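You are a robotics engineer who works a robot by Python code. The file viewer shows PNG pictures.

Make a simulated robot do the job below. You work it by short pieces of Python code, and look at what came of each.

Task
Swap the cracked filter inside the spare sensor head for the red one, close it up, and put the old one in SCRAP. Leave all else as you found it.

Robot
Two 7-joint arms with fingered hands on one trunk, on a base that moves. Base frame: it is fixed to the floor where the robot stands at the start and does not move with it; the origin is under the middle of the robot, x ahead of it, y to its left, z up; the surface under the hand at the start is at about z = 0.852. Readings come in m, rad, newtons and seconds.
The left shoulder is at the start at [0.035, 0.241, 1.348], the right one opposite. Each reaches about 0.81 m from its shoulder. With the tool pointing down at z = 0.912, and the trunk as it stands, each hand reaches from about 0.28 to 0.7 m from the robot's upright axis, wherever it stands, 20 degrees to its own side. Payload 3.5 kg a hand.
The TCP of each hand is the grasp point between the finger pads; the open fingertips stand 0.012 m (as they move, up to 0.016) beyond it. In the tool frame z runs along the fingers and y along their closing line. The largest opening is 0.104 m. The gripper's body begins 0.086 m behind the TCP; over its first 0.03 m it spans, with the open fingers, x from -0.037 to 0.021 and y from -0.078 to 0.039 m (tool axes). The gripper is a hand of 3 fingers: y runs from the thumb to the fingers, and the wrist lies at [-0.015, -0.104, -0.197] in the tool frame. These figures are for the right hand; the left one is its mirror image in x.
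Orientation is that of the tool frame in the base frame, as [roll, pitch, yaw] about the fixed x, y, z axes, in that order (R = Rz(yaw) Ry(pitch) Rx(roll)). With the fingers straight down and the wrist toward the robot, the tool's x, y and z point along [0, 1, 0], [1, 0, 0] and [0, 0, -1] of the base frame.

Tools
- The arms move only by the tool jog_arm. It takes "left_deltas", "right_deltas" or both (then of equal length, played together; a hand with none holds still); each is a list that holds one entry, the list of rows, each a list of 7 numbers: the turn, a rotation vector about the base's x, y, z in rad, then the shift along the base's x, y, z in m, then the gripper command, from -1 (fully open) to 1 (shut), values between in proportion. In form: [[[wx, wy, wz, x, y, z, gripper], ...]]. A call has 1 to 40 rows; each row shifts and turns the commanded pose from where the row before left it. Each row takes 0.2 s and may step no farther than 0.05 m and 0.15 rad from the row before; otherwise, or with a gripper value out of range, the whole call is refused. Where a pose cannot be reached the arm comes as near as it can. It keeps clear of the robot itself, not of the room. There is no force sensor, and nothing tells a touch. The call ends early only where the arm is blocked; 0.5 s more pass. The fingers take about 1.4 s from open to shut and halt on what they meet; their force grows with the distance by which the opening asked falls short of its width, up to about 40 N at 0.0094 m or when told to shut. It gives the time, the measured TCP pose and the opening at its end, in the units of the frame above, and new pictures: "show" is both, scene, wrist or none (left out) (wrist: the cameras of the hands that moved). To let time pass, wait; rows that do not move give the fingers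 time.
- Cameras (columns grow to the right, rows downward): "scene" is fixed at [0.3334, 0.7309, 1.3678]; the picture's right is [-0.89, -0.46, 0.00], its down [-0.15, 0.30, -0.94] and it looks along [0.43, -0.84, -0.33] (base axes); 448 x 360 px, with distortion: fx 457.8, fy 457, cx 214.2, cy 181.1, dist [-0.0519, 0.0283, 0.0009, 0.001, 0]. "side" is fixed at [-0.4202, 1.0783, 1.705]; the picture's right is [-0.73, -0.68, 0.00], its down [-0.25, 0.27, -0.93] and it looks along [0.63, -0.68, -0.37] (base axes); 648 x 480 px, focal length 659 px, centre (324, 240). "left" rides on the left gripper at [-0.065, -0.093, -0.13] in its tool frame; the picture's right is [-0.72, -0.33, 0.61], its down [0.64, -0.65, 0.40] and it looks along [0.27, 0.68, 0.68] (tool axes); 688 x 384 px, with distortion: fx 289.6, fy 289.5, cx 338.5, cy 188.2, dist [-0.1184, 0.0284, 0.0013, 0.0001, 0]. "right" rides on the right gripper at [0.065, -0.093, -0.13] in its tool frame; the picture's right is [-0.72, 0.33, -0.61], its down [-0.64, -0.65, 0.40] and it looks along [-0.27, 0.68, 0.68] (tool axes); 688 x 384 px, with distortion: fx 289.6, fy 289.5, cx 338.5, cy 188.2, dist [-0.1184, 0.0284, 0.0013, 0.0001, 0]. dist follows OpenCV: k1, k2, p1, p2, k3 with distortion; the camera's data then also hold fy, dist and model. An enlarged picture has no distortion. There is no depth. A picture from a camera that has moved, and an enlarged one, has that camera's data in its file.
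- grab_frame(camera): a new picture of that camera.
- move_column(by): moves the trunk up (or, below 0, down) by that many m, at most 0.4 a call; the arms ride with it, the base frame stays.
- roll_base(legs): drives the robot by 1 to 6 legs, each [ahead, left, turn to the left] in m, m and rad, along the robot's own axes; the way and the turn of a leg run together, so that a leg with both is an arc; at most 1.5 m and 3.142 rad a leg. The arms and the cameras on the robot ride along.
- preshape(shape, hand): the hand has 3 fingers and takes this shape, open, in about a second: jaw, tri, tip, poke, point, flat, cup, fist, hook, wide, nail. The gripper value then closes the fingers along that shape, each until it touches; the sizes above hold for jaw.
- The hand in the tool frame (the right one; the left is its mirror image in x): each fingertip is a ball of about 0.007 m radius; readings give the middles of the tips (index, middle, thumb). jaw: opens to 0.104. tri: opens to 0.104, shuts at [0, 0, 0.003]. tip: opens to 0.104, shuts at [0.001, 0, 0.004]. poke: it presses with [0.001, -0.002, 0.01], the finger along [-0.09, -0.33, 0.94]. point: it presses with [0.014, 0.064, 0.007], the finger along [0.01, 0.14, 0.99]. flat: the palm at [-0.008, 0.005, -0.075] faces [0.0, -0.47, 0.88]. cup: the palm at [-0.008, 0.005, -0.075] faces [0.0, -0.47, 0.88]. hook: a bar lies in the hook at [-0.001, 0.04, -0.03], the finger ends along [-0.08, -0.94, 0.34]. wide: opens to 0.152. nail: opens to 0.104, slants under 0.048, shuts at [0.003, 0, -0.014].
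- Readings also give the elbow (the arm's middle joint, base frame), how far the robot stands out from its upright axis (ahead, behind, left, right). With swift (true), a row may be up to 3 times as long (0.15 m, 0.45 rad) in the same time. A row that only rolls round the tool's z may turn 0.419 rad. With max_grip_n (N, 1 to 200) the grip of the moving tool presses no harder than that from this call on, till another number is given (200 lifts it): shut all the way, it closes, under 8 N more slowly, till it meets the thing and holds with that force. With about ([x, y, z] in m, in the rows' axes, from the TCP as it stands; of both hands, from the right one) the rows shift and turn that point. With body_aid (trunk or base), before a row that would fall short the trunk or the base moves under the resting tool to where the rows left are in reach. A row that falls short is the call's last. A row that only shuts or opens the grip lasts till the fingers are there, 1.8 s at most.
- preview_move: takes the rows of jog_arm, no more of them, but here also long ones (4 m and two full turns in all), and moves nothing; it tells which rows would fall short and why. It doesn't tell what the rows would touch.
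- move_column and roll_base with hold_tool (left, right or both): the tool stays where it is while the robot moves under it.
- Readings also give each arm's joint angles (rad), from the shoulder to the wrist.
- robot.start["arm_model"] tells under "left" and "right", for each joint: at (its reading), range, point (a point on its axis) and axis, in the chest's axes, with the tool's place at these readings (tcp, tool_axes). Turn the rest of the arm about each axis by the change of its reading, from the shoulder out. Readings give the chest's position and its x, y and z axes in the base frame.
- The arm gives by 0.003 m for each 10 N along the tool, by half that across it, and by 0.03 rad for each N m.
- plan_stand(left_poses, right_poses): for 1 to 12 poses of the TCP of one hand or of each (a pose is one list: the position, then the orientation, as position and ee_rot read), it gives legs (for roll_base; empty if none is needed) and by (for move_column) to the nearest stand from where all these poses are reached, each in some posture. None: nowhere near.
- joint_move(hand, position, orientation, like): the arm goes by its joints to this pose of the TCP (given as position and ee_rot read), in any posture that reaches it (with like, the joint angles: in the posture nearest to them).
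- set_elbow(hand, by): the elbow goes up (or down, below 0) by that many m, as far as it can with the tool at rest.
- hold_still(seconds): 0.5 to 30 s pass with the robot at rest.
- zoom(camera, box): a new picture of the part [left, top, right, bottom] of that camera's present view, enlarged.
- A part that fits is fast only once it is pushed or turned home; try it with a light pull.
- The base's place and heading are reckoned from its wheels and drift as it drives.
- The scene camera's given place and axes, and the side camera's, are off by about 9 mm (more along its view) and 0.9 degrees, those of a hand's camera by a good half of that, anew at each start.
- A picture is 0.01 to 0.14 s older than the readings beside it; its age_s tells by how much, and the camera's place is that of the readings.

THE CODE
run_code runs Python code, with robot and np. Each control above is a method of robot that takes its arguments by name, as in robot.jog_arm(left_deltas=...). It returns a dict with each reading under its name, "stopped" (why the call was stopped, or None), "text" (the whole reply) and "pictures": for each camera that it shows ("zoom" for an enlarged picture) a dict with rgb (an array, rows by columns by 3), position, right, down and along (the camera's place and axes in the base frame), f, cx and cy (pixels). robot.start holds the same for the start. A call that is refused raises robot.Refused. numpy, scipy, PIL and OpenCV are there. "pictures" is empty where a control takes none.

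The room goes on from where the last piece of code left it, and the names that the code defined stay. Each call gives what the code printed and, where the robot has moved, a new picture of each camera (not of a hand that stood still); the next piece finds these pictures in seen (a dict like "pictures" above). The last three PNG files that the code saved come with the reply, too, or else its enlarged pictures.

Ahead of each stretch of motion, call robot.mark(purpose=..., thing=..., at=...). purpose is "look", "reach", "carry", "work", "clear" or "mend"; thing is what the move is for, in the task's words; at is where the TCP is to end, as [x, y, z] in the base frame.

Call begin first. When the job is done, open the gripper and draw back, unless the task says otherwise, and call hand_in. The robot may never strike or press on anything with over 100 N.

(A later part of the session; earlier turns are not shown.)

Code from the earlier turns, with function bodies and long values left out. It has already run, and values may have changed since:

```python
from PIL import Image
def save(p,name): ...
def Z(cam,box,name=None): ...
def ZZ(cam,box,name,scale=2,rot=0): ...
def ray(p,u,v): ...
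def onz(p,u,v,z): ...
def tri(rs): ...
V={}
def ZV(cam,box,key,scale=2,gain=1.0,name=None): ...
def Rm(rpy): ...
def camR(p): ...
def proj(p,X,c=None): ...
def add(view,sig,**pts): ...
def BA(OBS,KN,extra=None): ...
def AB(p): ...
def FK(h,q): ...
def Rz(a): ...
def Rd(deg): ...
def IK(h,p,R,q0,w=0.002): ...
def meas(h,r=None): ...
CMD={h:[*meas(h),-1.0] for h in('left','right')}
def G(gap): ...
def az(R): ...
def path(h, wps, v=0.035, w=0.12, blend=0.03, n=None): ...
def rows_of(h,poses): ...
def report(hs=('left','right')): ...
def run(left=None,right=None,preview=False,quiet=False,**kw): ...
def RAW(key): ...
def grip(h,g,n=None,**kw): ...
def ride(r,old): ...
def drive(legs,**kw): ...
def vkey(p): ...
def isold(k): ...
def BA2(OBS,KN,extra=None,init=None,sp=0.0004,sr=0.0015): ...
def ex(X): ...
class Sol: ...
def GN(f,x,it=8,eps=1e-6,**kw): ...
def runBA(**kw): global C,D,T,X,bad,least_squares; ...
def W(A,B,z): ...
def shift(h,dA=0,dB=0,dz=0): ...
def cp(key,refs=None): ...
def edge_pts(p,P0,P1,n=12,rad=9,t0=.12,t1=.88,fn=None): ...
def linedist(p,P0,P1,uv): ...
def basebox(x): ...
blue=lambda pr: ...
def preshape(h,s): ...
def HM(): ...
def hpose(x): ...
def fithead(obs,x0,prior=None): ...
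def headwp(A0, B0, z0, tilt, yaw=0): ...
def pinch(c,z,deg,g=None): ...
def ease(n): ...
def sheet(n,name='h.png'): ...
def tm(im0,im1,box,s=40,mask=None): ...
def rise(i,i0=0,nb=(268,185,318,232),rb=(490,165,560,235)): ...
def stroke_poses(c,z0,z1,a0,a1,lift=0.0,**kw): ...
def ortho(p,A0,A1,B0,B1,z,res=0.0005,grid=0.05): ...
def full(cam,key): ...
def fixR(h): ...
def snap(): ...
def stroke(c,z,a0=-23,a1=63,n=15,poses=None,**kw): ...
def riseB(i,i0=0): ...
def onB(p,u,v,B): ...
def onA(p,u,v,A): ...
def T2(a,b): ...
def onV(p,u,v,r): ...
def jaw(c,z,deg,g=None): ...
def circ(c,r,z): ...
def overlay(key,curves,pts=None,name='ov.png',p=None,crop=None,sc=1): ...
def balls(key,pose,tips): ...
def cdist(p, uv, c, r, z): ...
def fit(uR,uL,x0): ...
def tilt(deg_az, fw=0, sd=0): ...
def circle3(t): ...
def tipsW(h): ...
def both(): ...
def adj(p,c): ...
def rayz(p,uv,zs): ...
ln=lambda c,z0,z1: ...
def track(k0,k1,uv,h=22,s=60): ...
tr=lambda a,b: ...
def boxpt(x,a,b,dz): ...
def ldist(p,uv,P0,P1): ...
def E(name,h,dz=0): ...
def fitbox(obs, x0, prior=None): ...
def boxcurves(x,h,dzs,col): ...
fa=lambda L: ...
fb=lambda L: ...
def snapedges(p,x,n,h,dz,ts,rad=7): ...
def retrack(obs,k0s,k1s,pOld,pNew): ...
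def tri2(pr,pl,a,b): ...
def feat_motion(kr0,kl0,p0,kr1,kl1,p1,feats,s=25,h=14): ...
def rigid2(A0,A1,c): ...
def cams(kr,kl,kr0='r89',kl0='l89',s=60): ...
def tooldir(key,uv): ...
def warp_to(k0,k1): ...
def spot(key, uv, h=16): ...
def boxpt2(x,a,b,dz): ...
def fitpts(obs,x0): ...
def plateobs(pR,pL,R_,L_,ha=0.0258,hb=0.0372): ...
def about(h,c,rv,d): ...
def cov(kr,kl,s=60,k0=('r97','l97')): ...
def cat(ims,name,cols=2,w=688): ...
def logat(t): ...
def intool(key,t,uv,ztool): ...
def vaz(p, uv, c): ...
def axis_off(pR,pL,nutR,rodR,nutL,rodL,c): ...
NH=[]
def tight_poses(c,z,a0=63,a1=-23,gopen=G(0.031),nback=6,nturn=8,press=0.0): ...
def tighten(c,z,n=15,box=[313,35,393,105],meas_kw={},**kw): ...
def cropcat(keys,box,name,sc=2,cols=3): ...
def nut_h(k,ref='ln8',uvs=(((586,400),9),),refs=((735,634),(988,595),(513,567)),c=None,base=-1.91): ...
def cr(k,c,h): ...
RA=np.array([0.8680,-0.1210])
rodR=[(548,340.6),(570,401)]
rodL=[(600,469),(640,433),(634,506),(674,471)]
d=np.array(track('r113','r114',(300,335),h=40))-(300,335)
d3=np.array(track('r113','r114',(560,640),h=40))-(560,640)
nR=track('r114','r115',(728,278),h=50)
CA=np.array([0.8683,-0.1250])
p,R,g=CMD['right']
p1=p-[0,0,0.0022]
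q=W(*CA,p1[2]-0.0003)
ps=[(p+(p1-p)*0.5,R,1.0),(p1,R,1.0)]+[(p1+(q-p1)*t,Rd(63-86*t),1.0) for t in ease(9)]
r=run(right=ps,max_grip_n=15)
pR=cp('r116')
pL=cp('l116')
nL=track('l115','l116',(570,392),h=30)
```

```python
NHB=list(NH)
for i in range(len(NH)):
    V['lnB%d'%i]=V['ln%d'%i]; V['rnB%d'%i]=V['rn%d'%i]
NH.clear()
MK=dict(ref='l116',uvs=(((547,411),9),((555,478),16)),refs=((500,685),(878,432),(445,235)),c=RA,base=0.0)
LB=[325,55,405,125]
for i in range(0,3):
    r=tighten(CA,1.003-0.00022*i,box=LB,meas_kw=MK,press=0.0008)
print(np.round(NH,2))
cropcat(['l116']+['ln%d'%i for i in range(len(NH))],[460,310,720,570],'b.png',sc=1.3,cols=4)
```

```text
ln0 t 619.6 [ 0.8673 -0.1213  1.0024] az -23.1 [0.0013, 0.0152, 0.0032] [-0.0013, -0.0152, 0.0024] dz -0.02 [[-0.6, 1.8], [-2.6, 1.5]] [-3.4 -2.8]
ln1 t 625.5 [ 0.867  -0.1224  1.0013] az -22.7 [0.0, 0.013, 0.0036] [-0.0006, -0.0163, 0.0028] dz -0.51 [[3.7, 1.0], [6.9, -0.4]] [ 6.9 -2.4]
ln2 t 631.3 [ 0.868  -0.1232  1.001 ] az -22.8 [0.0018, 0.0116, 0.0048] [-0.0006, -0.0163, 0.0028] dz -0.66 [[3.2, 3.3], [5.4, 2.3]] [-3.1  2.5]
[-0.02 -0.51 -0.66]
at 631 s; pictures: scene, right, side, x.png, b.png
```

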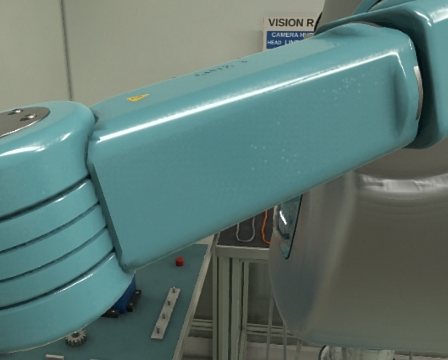

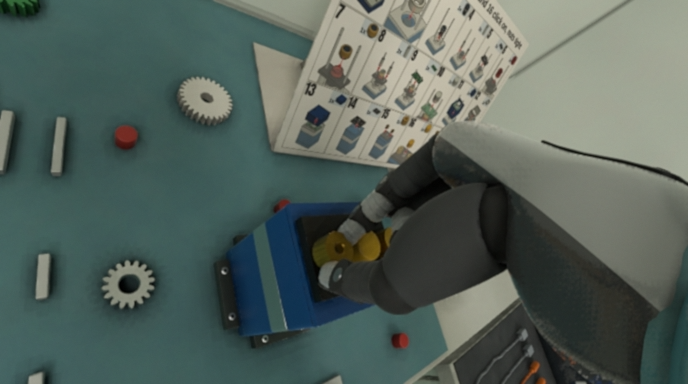

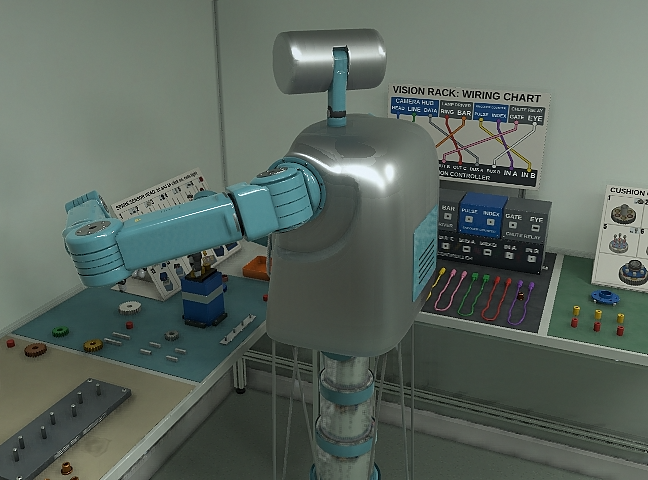

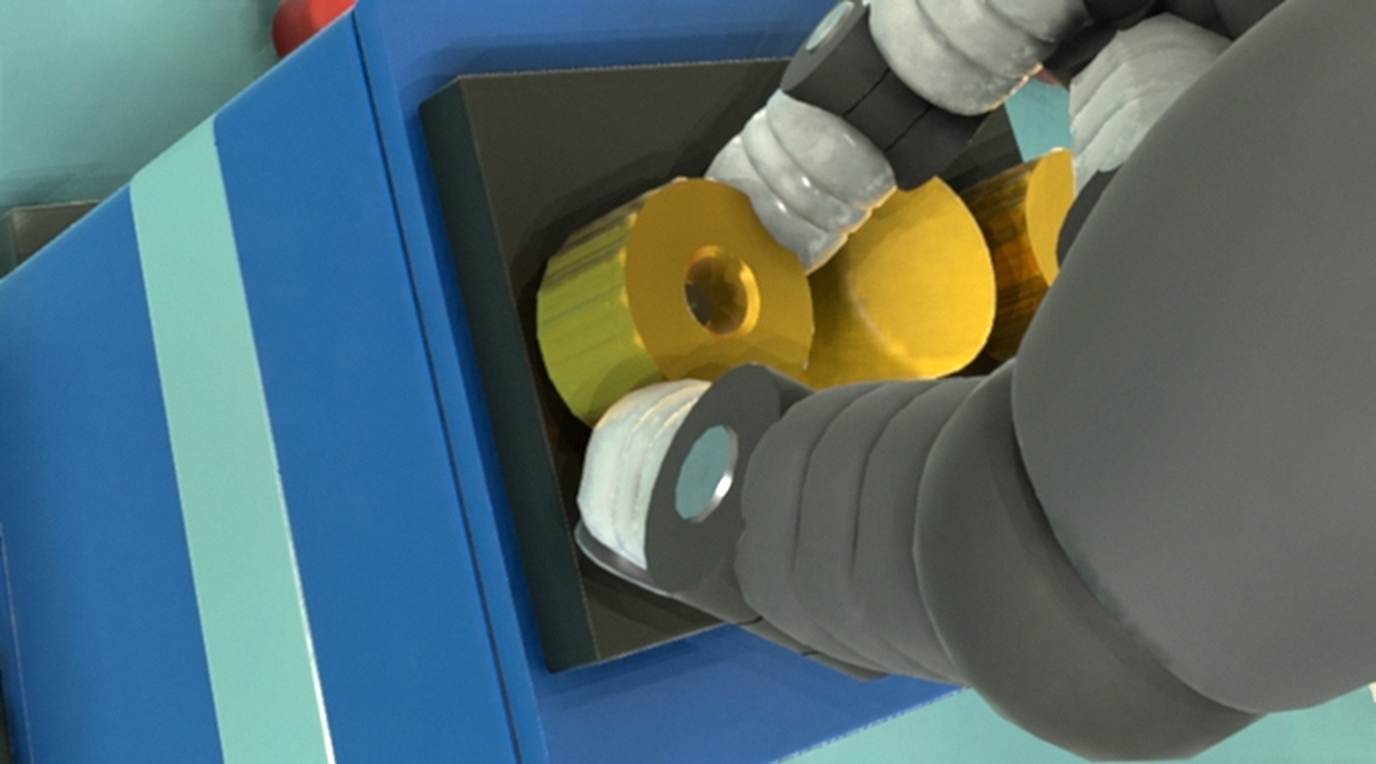

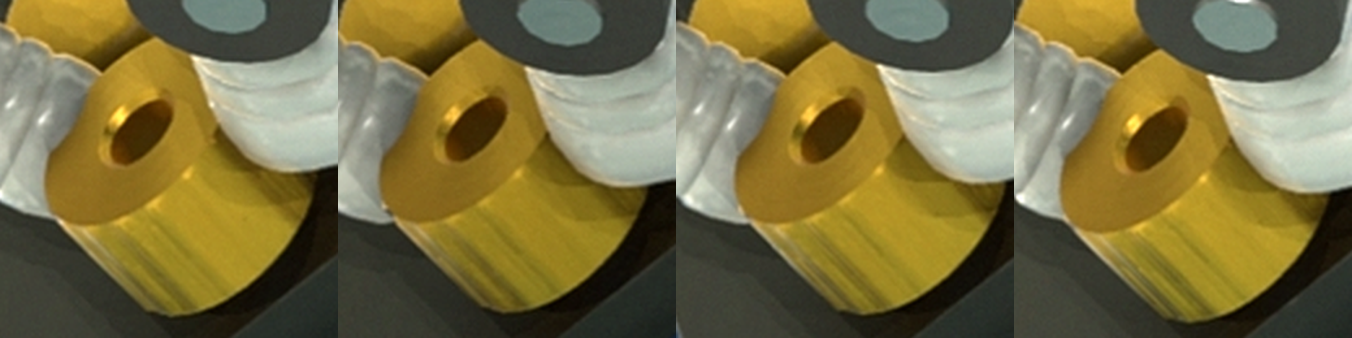

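```python
for i in range(3,11):
    r=tighten(CA,1.003-0.00022*i,box=LB,meas_kw=MK)
    if NH[-1]-NH[-3]>-0.1: break
print(np.round(NH,2))
n=len(NH)
cropcat(['rn%d'%i for i in range(n-6,n)],[600,160,860,420],'a.png',sc=1.8)
cropcat(['ln%d'%i for i in range(n-4,n)],[460,310,720,570],'b.png',sc=1.3,cols=4)
```

```text
ln3 t 637.2 [ 0.8679 -0.1227  1.0025] az -23.0 [-0.0004, 0.0134, 0.0041] [-0.0006, -0.0163, 0.0028] dz -0.89 [[5.4, 4.1], [6.4, 3.3]] [ 2.7 -0.1]
ln4 t 643.0 [ 0.8683 -0.1228  1.002 ] az -22.8 [0.0015, 0.0127, 0.0035] [-0.0013, -0.0152, 0.003] dz -1.09 [[5.3, 6.1], [6.8, 5.1]] [-7.5  5.9]
ln5 t 648.7 [ 0.8668 -0.1205  1.0016] az -23.1 [0.0008, 0.014, 0.0029] [-0.0013, -0.0152, 0.003] dz -1.31 [[8.0, 5.5], [9.5, 5.2]] [-4.  -0.2]
ln6 t 654.4 [ 0.8671 -0.1201  1.002 ] az -22.7 [0.0008, 0.014, 0.0029] [-0.0004, -0.0149, 0.0029] dz -1.65 [[7.4, 8.1], [17.3, 2.9]] [-6.3  2.9]
ln7 t 660.3 [ 0.8667 -0.1227  0.9995] az -22.5 [0.0004, 0.0122, 0.0052] [-0.0006, -0.0161, 0.0025] dz -2.02 [[10.4, 8.8], [22.2, 2.5]] [1.7 1.3]
ln8 t 666.0 [ 0.8674 -0.1227  1.0009] az -22.8 [0.0002, 0.014, 0.0048] [-0.0004, -0.0149, 0.002] dz -2.26 [[9.5, 11.4], [26.4, 1.8]] [-11.7   7.2]
ln9 t 671.7 [ 0.8669 -0.1213  1.0004] az -22.8 [0.0017, 0.014, 0.0025] [-0.0014, -0.0143, 0.0033] dz -2.10 [[12.1, 11.7], [8.5, 12.3]] [-1.1 -0. ]
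[-0.02 -0.51 -0.66 -0.89 -1.09 -1.31 -1.65 -2.02 -2.26 -2.1 ]
at 672 s; pictures: scene, right, side, x.png, a.png, b.png
```

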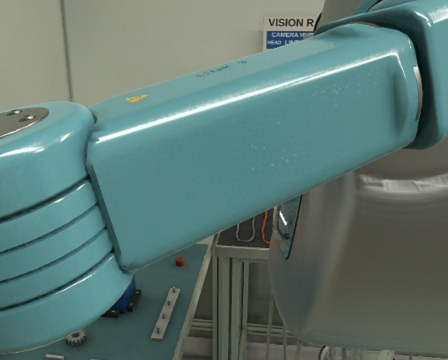

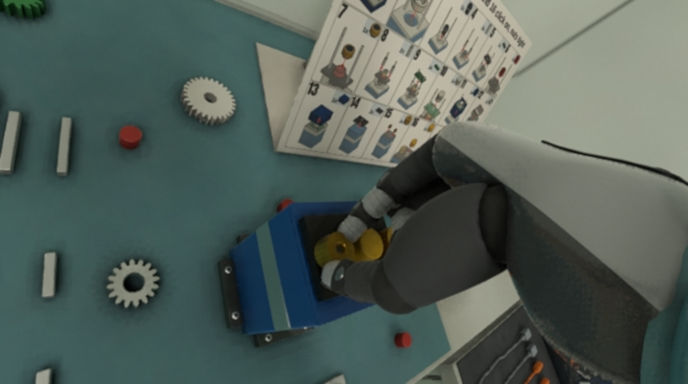

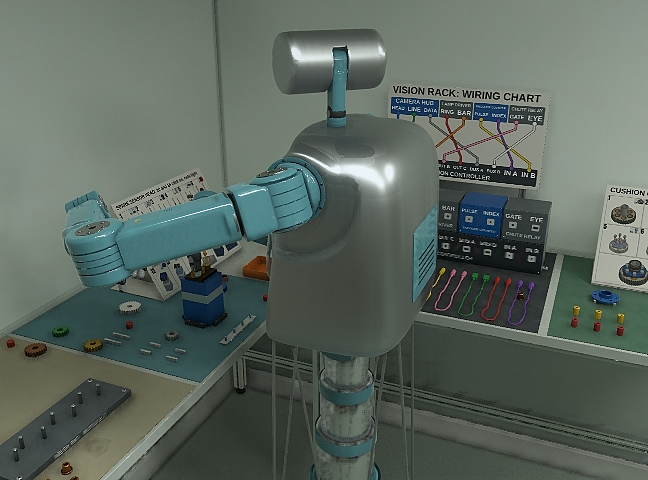

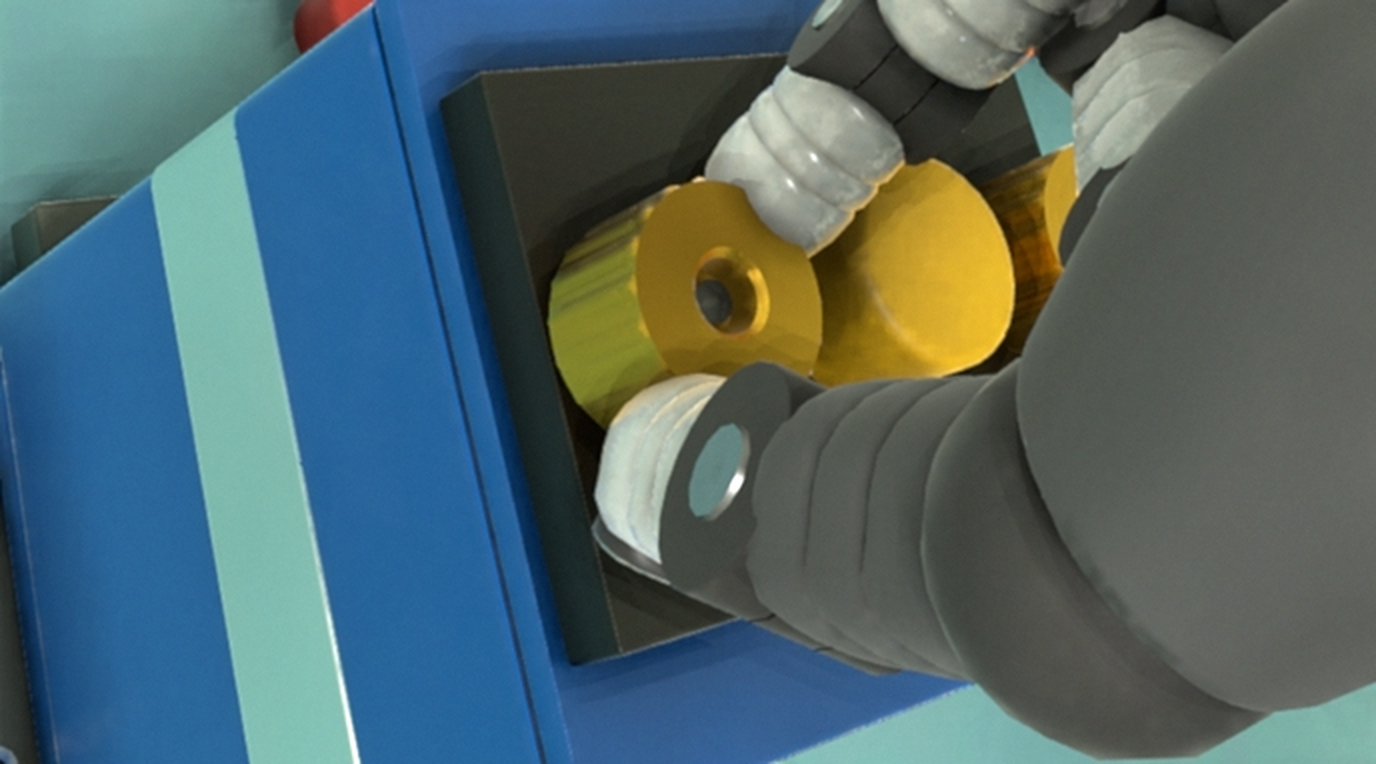

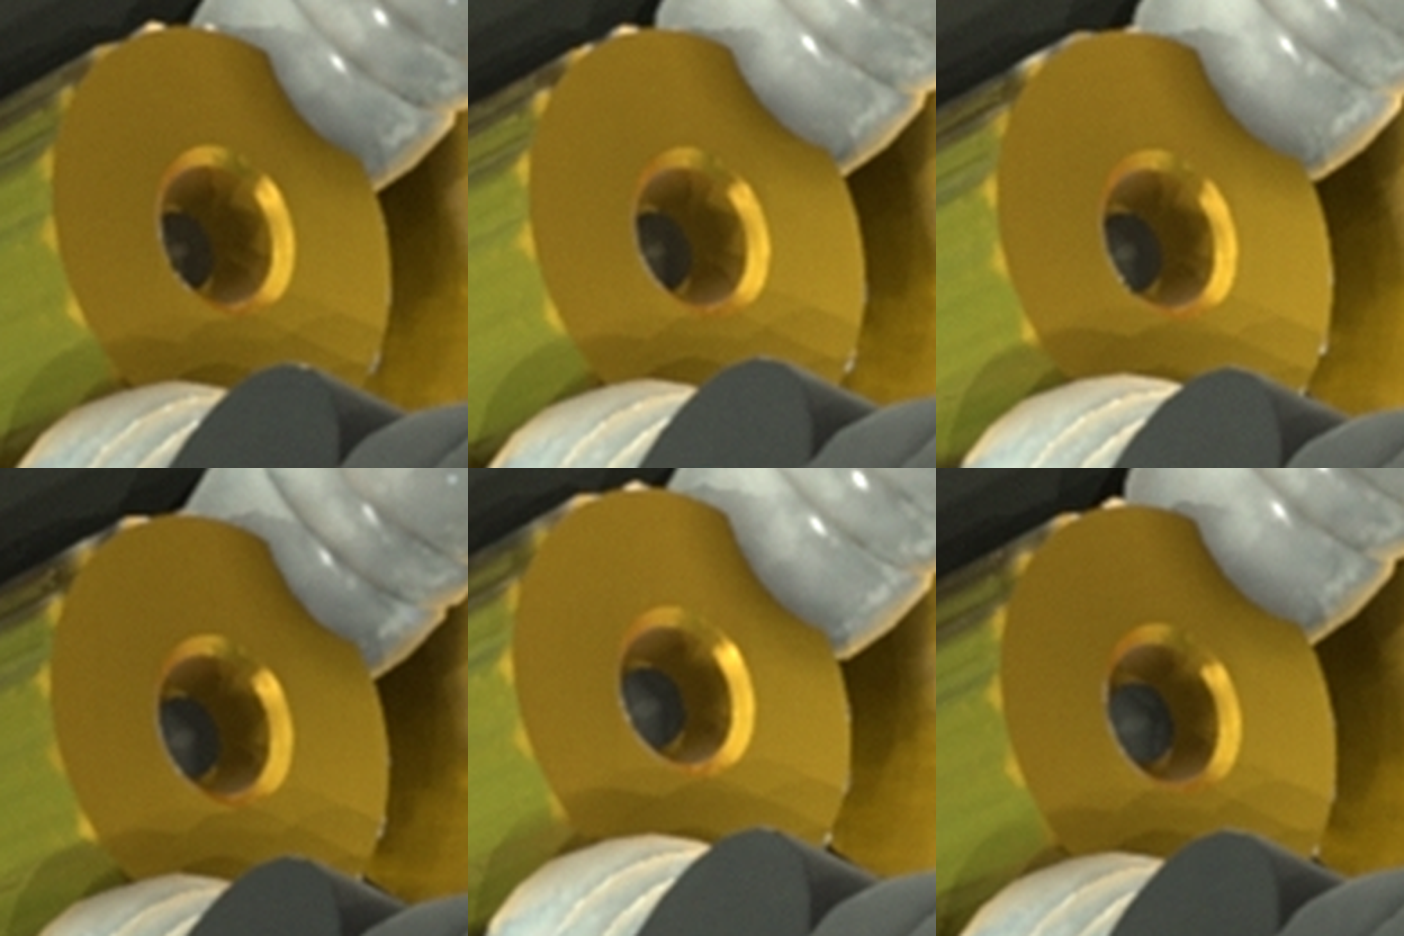

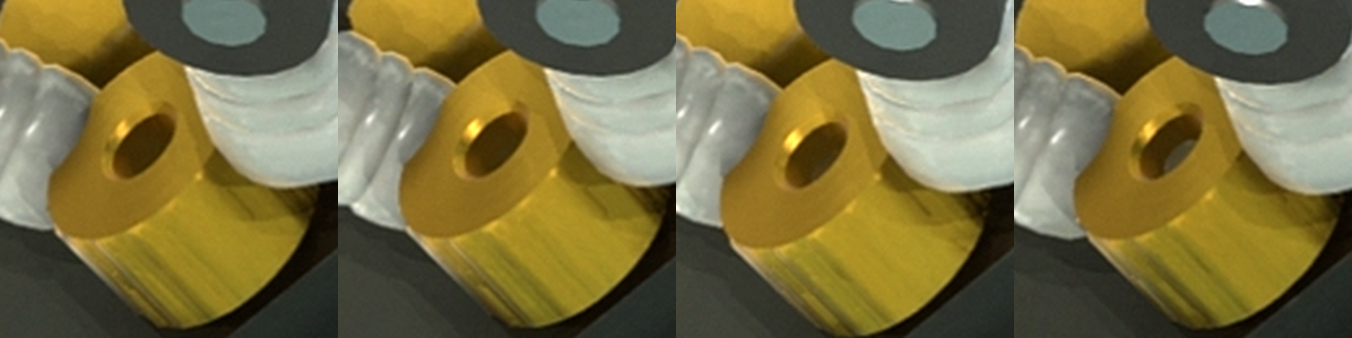

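```python
MK=dict(ref='l116',uvs=(((546,410),8),),refs=((500,685),(878,432),(445,235)),c=RA,base=0.0)
NH[:]=[nut_h('ln%d'%i,**MK)[0] for i in range(len(NH))]; print(np.round(NH,2))
for i in range(10,16):
    r=tighten(CA,1.003-0.00022*i,box=LB,meas_kw=MK)
    if r['right_fingertips'][2][0]<-0.003: break
print(np.round(NH,2))
n=len(NH)
cropcat(['rn%d'%i for i in range(n-6,n)],[600,160,860,420],'a.png',sc=1.8)
cropcat(['ln%d'%i for i in range(n-4,n)],[460,310,720,570],'b.png',sc=1.3,cols=4)
```

```text
[-0.14 -0.46 -0.59 -0.89 -1.09 -1.27 -1.48 -1.77 -1.95 -2.2 ]
ln10 t 677.7 [ 0.8671 -0.1213  1.0002] az -22.7 [-0.0001, 0.0138, 0.003] [-0.0014, -0.0143, 0.0033] dz -2.33 [[12.5, 12.4]] [-8.   5.2]
ln11 t 683.5 [ 0.8666 -0.1227  0.9988] az -22.7 [0.0001, 0.0127, 0.004] [-0.0016, -0.0163, 0.0034] dz -2.63 [[14.6, 13.5]] [-0.3  2. ]
ln12 t 689.5 [ 0.8664 -0.1227  0.9987] az -22.9 [0.0008, 0.0131, 0.0039] [-0.001, -0.015, 0.0026] dz -2.80 [[16.1, 13.9]] [-0.9  3.5]
ln13 t 695.3 [ 0.8657 -0.1227  0.9992] az -22.9 [0.0012, 0.014, 0.0041] [-0.001, -0.015, 0.0026] dz -2.98 [[18.0, 14.0]] [0.1 0.2]
ln14 t 701.0 [ 0.8659 -0.1231  0.9996] az -22.9 [0.0012, 0.014, 0.0041] [-0.0001, -0.0149, 0.0028] dz -3.26 [[16.6, 18.1]] [-8.8  6.9]
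ln15 t 706.9 [ 0.8663 -0.1224  0.9996] az -22.5 [0.0016, 0.0154, 0.0024] [-0.0006, -0.0141, 0.0018] dz -3.32 [[18.6, 16.9]] [-13.7   8.1]
[-0.14 -0.46 -0.59 -0.89 -1.09 -1.27 -1.48 -1.77 -1.95 -2.2  -2.33 -2.63 -2.8  -2.98 -3.26 -3.32]
at 707 s; pictures: scene, side, x.png, a.png, b.png
```

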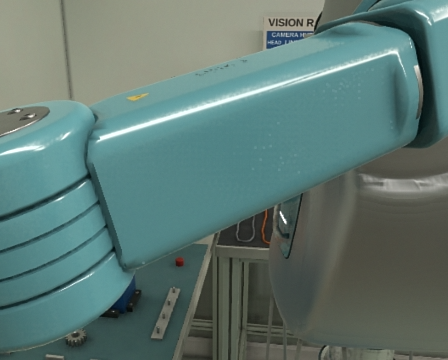

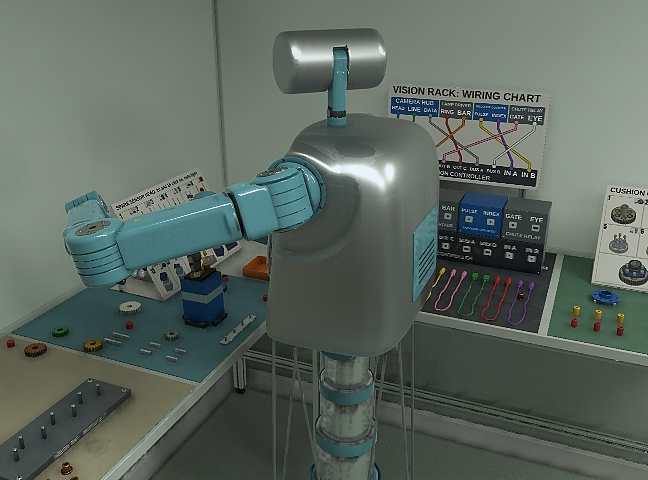

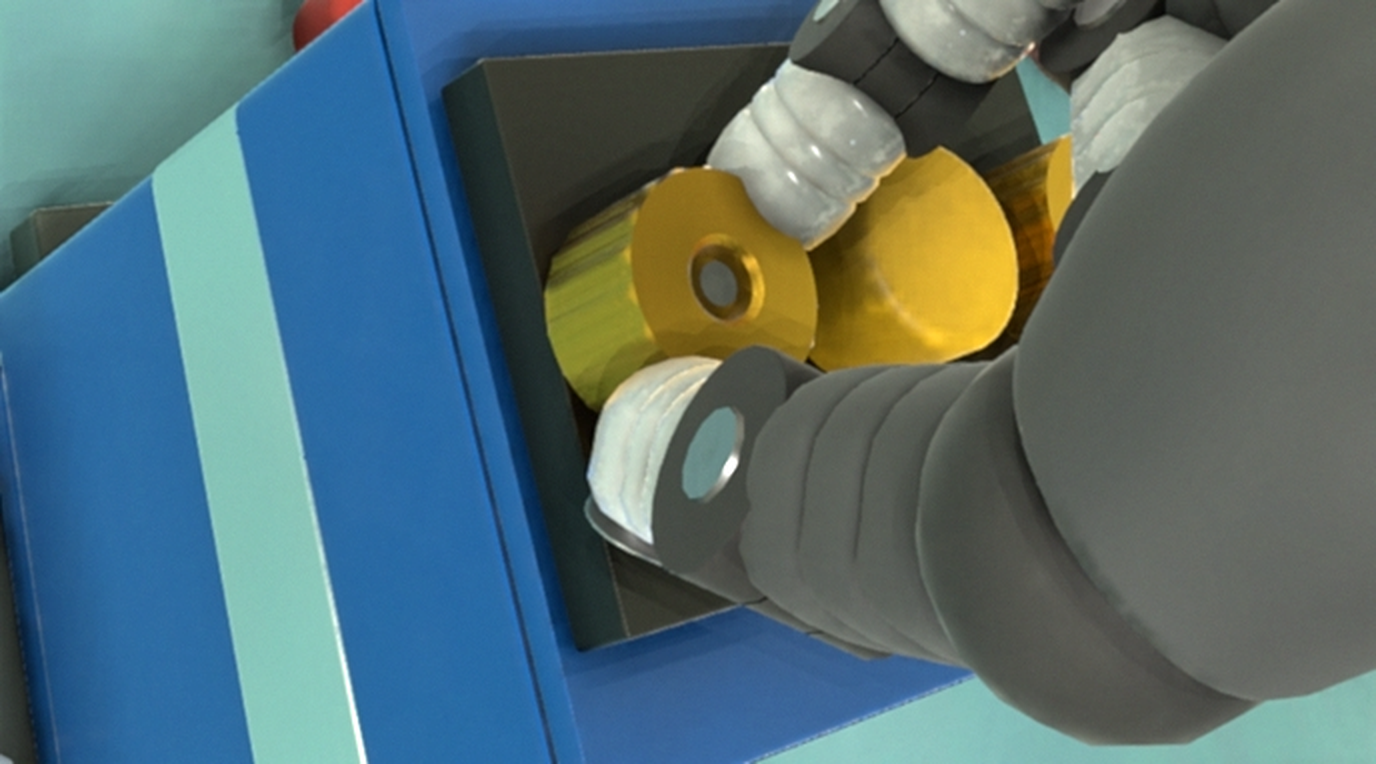

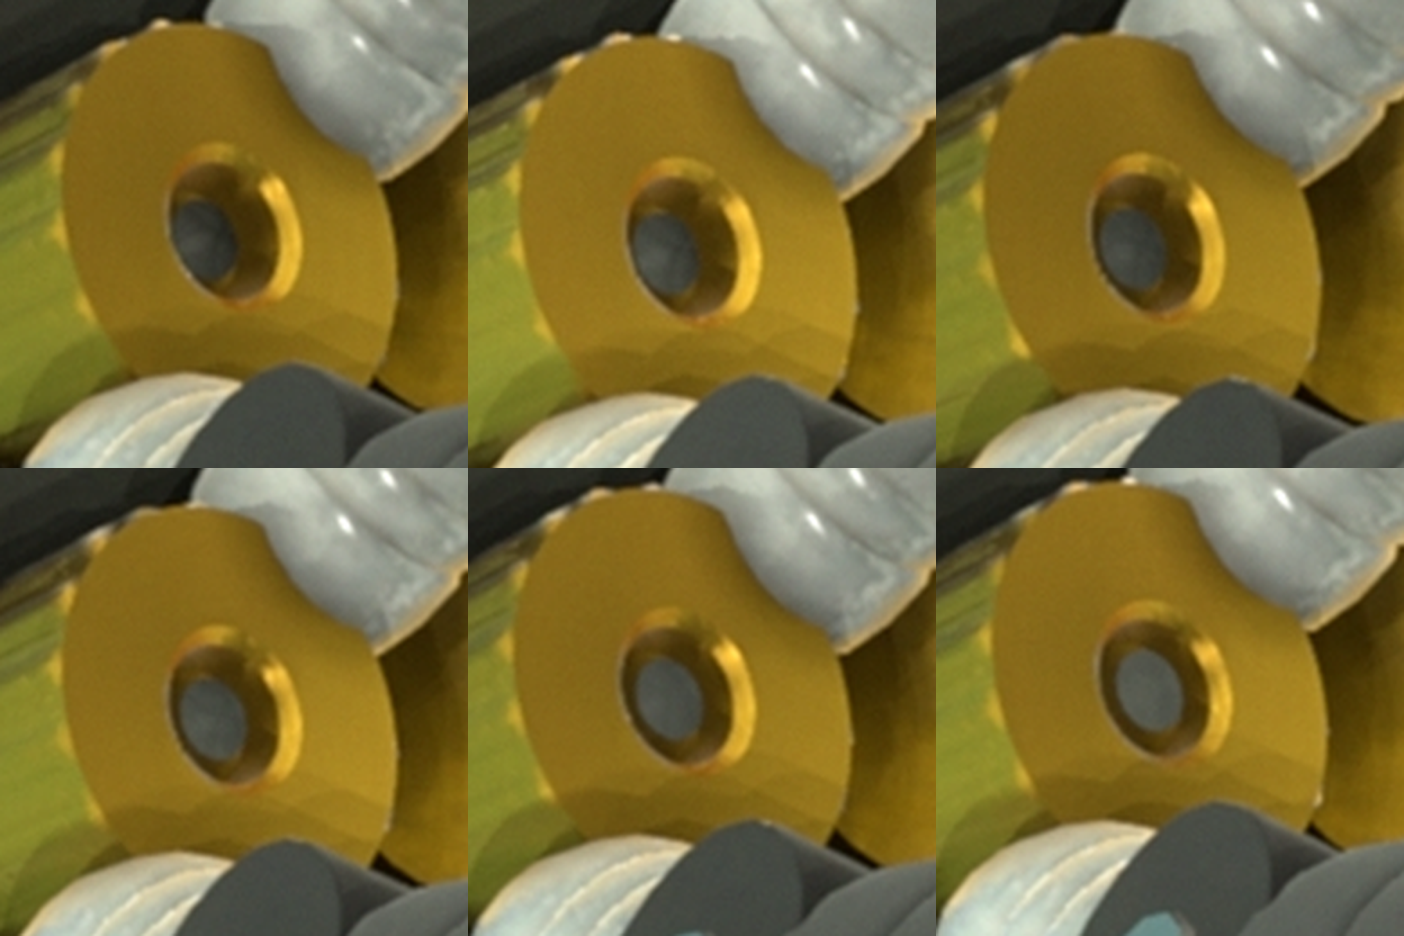

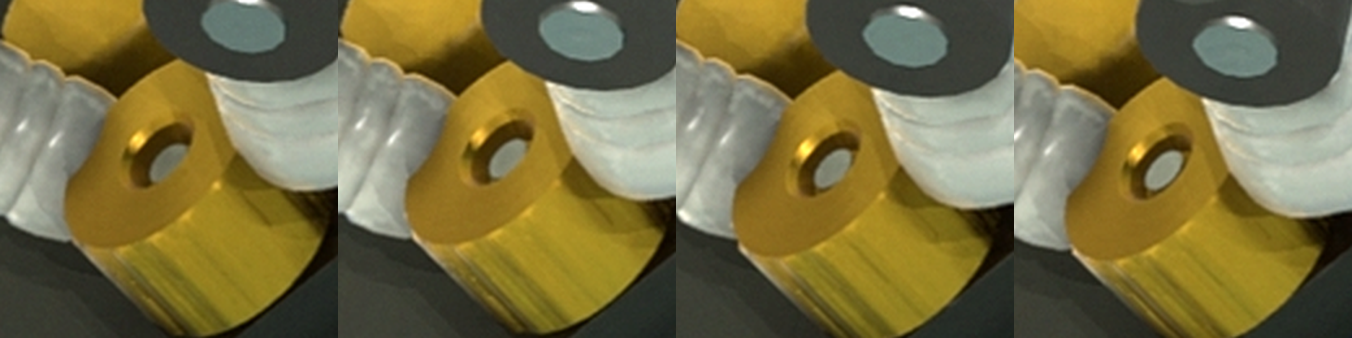

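```python
CA=np.array([0.8674,-0.1248])
for i in range(16,18):
    r=tighten(CA,1.003-0.00022*i,box=LB,meas_kw=MK)
    if r['right_fingertips'][2][0]<-0.003: break
print(np.round(NH,2))
n=len(NH)
cropcat(['rn%d'%i for i in range(n-3,n)],[600,160,860,420],'a.png',sc=1.8)
cropcat(['ln%d'%i for i in range(n-4,n)],[460,310,720,570],'b.png',sc=1.3,cols=4)
```

```text
ln16 t 712.8 [ 0.8653 -0.1223  0.9991] az -22.6 [0.0, 0.0142, 0.0032] [-0.0005, -0.0137, 0.0018] dz -3.61 [[19.7, 18.9]] [-6.4  3.5]
ln17 t 718.7 [ 0.8667 -0.1221  0.9988] az -22.6 [0.0003, 0.0138, 0.0042] [0.0002, -0.0168, 0.0037] dz -3.67 [[21.2, 18.1]] [3.8 1.4]
[-0.14 -0.46 -0.59 -0.89 -1.09 -1.27 -1.48 -1.77 -1.95 -2.2  -2.33 -2.63 -2.8  -2.98 -3.26 -3.32 -3.61 -3.67]
at 719 s; pictures: scene, side, x.png, a.png, b.png
```

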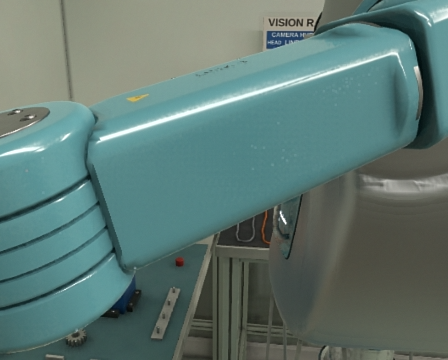

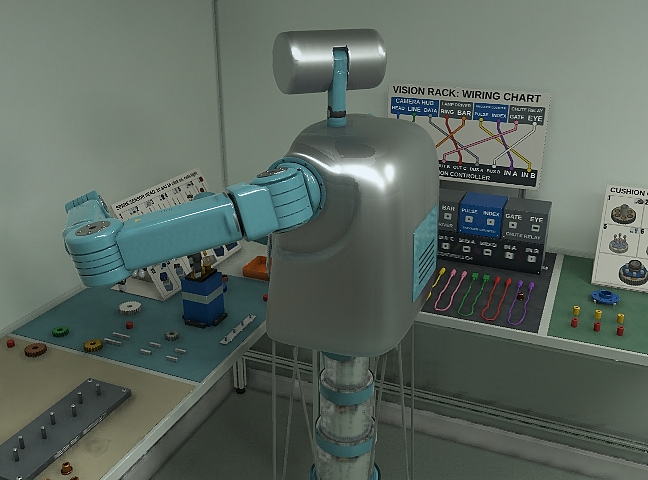

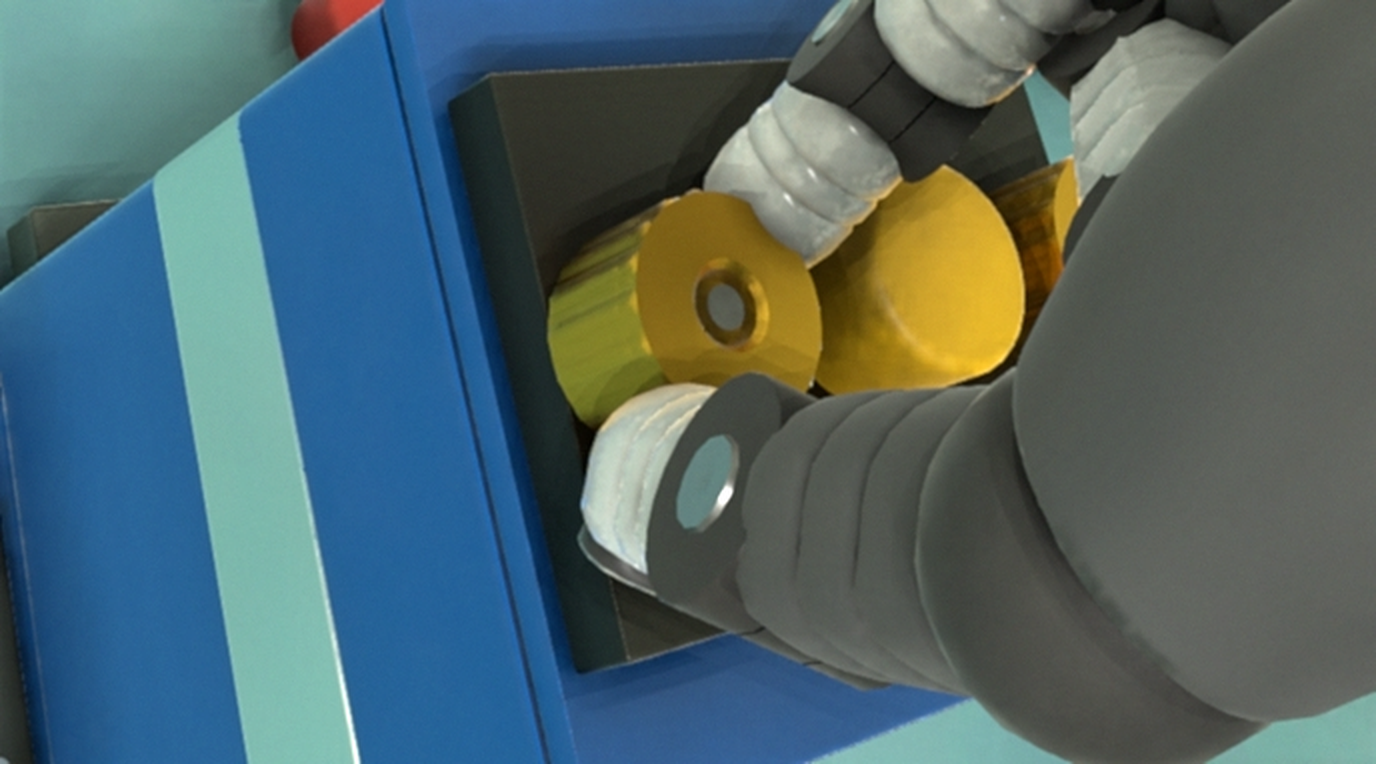

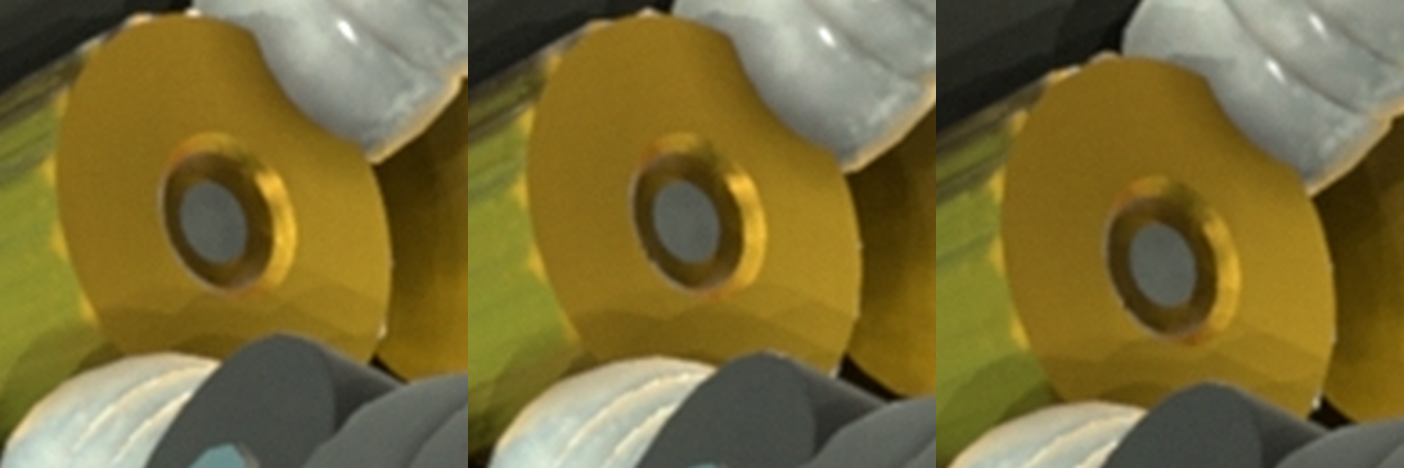

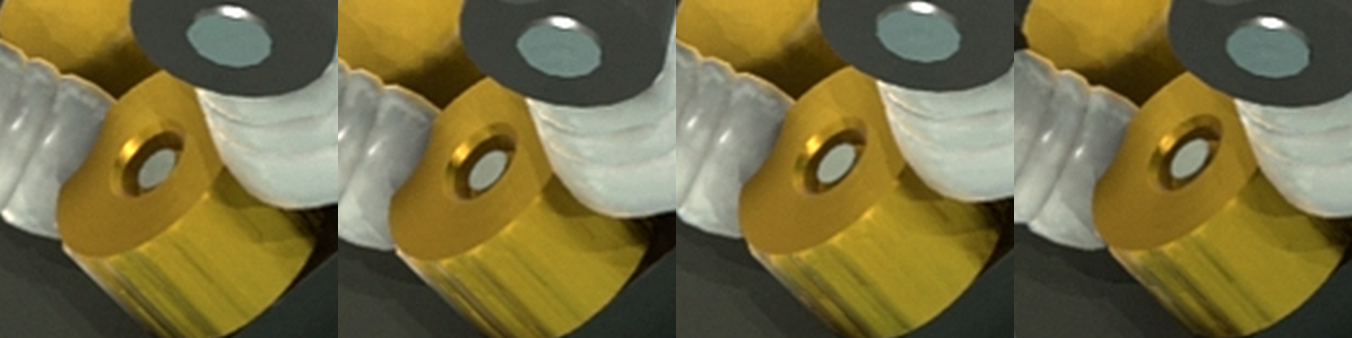

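```python
r=tighten(CA,0.9992,box=LB,meas_kw=MK)
print(np.round(NH,2))
n=len(NH)
cropcat(['rn%d'%i for i in range(n-3,n)],[600,160,860,420],'a.png',sc=1.8)
cropcat(['ln%d'%i for i in range(n-4,n)],[460,310,720,570],'b.png',sc=1.3,cols=4)
```

```text
weak match ln18 (546, 410) 0.72
ln18 t 724.5 [ 0.8663 -0.1231  0.9985] az -22.6 [0.0029, 0.0101, 0.003] [-0.0062, -0.0117, 0.0019] dz 2.44 [[-32.6, 4.9]] [ 7.6 19.3]
[-0.14 -0.46 -0.59 -0.89 -1.09 -1.27 -1.48 -1.77 -1.95 -2.2  -2.33 -2.63 -2.8  -2.98 -3.26 -3.32 -3.61 -3.67  2.44]
at 725 s; pictures: scene, side, x.png, a.png, b.png
```

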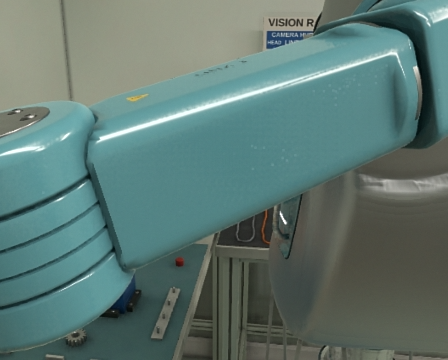

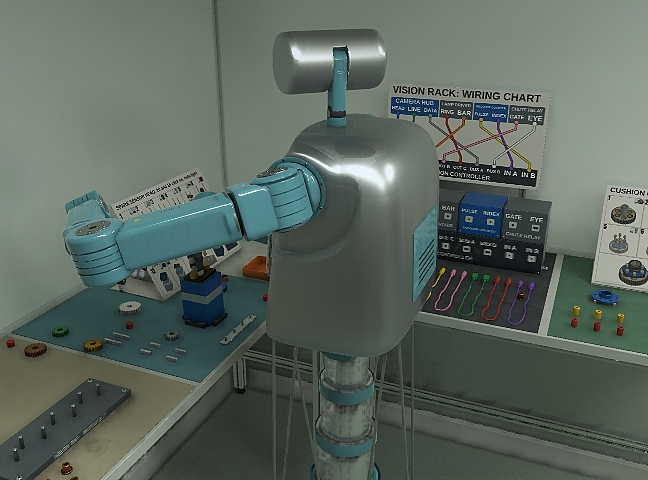

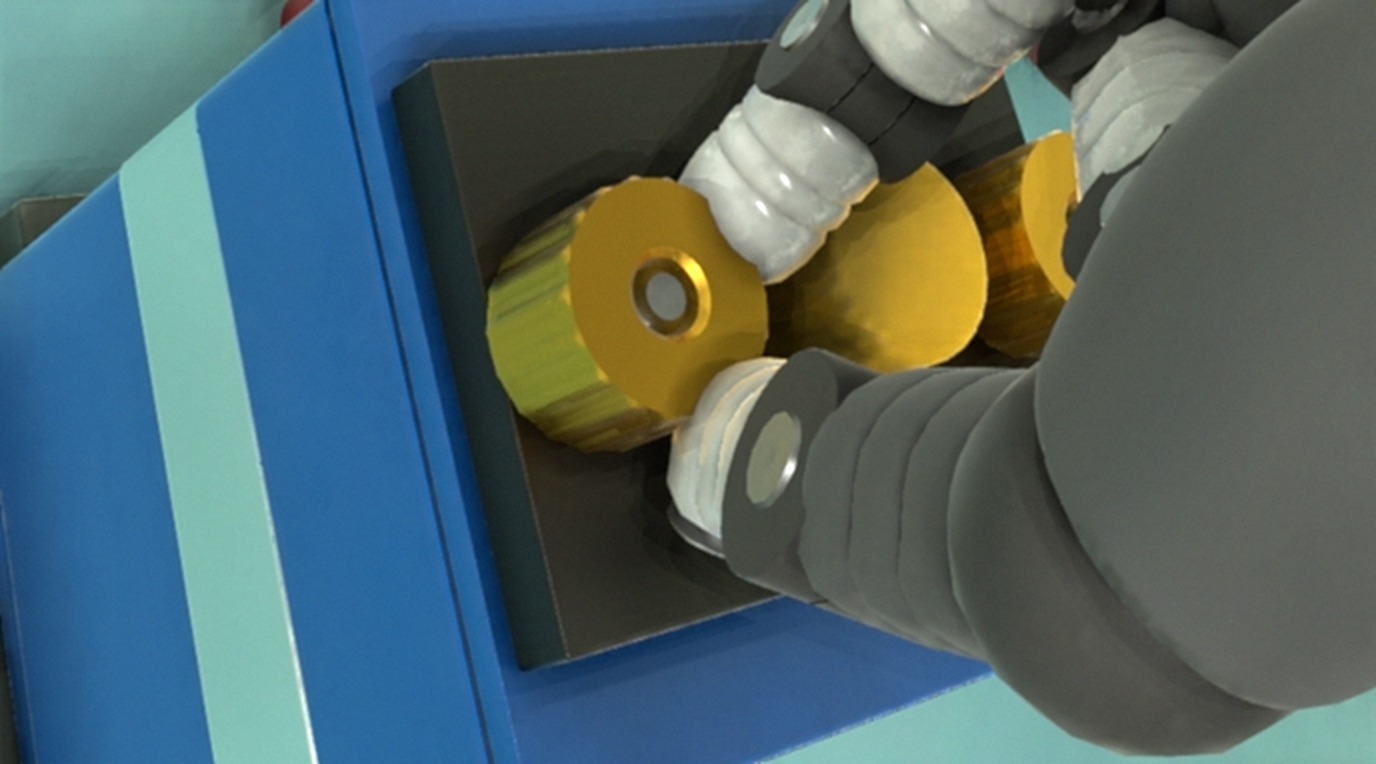

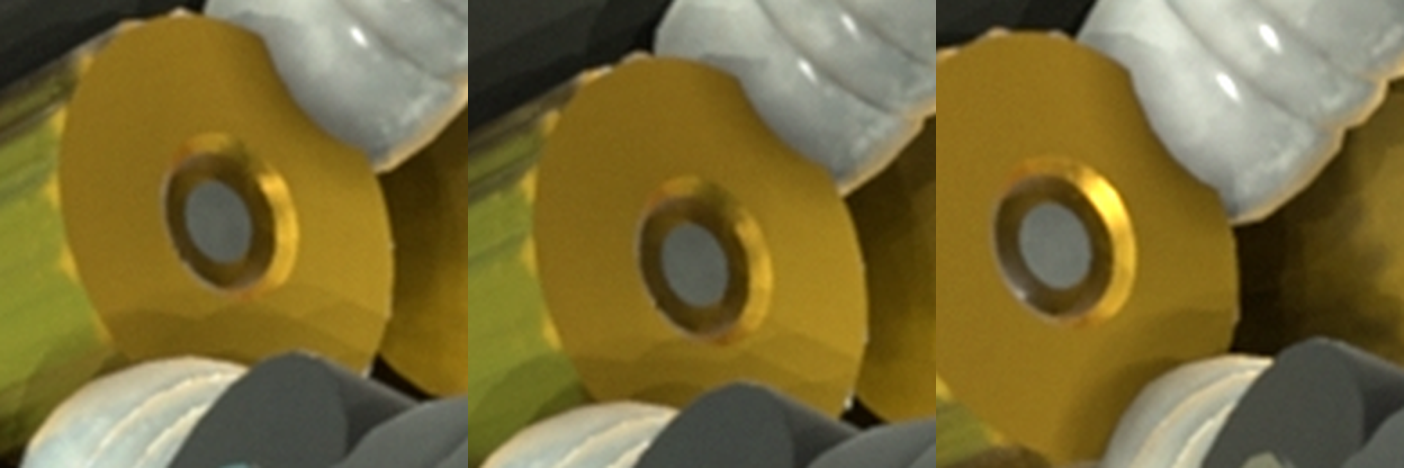

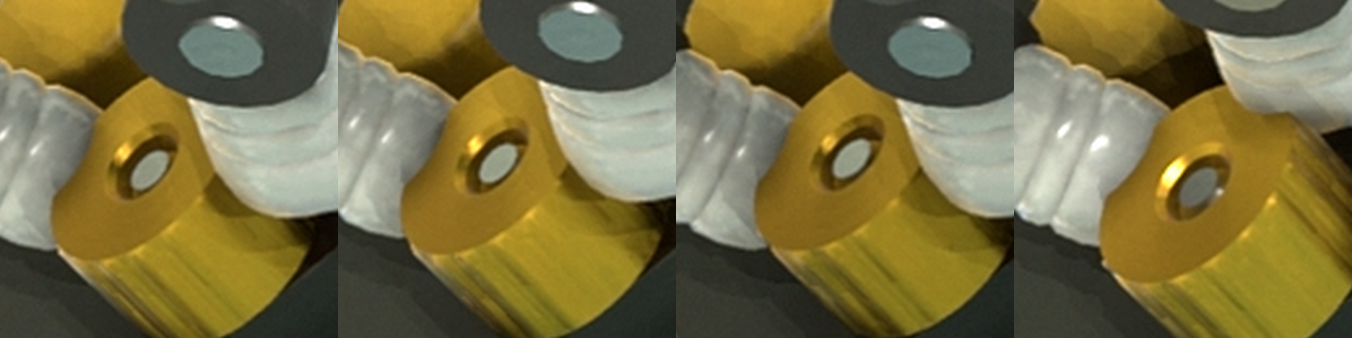

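```python
ZV('left',[315,45,435,165],'l117',2,1.8)
Image.fromarray(V['ln18']['rgb']).save('a.png')
```

```text
at 725 s; pictures: l117.png, a.png
```

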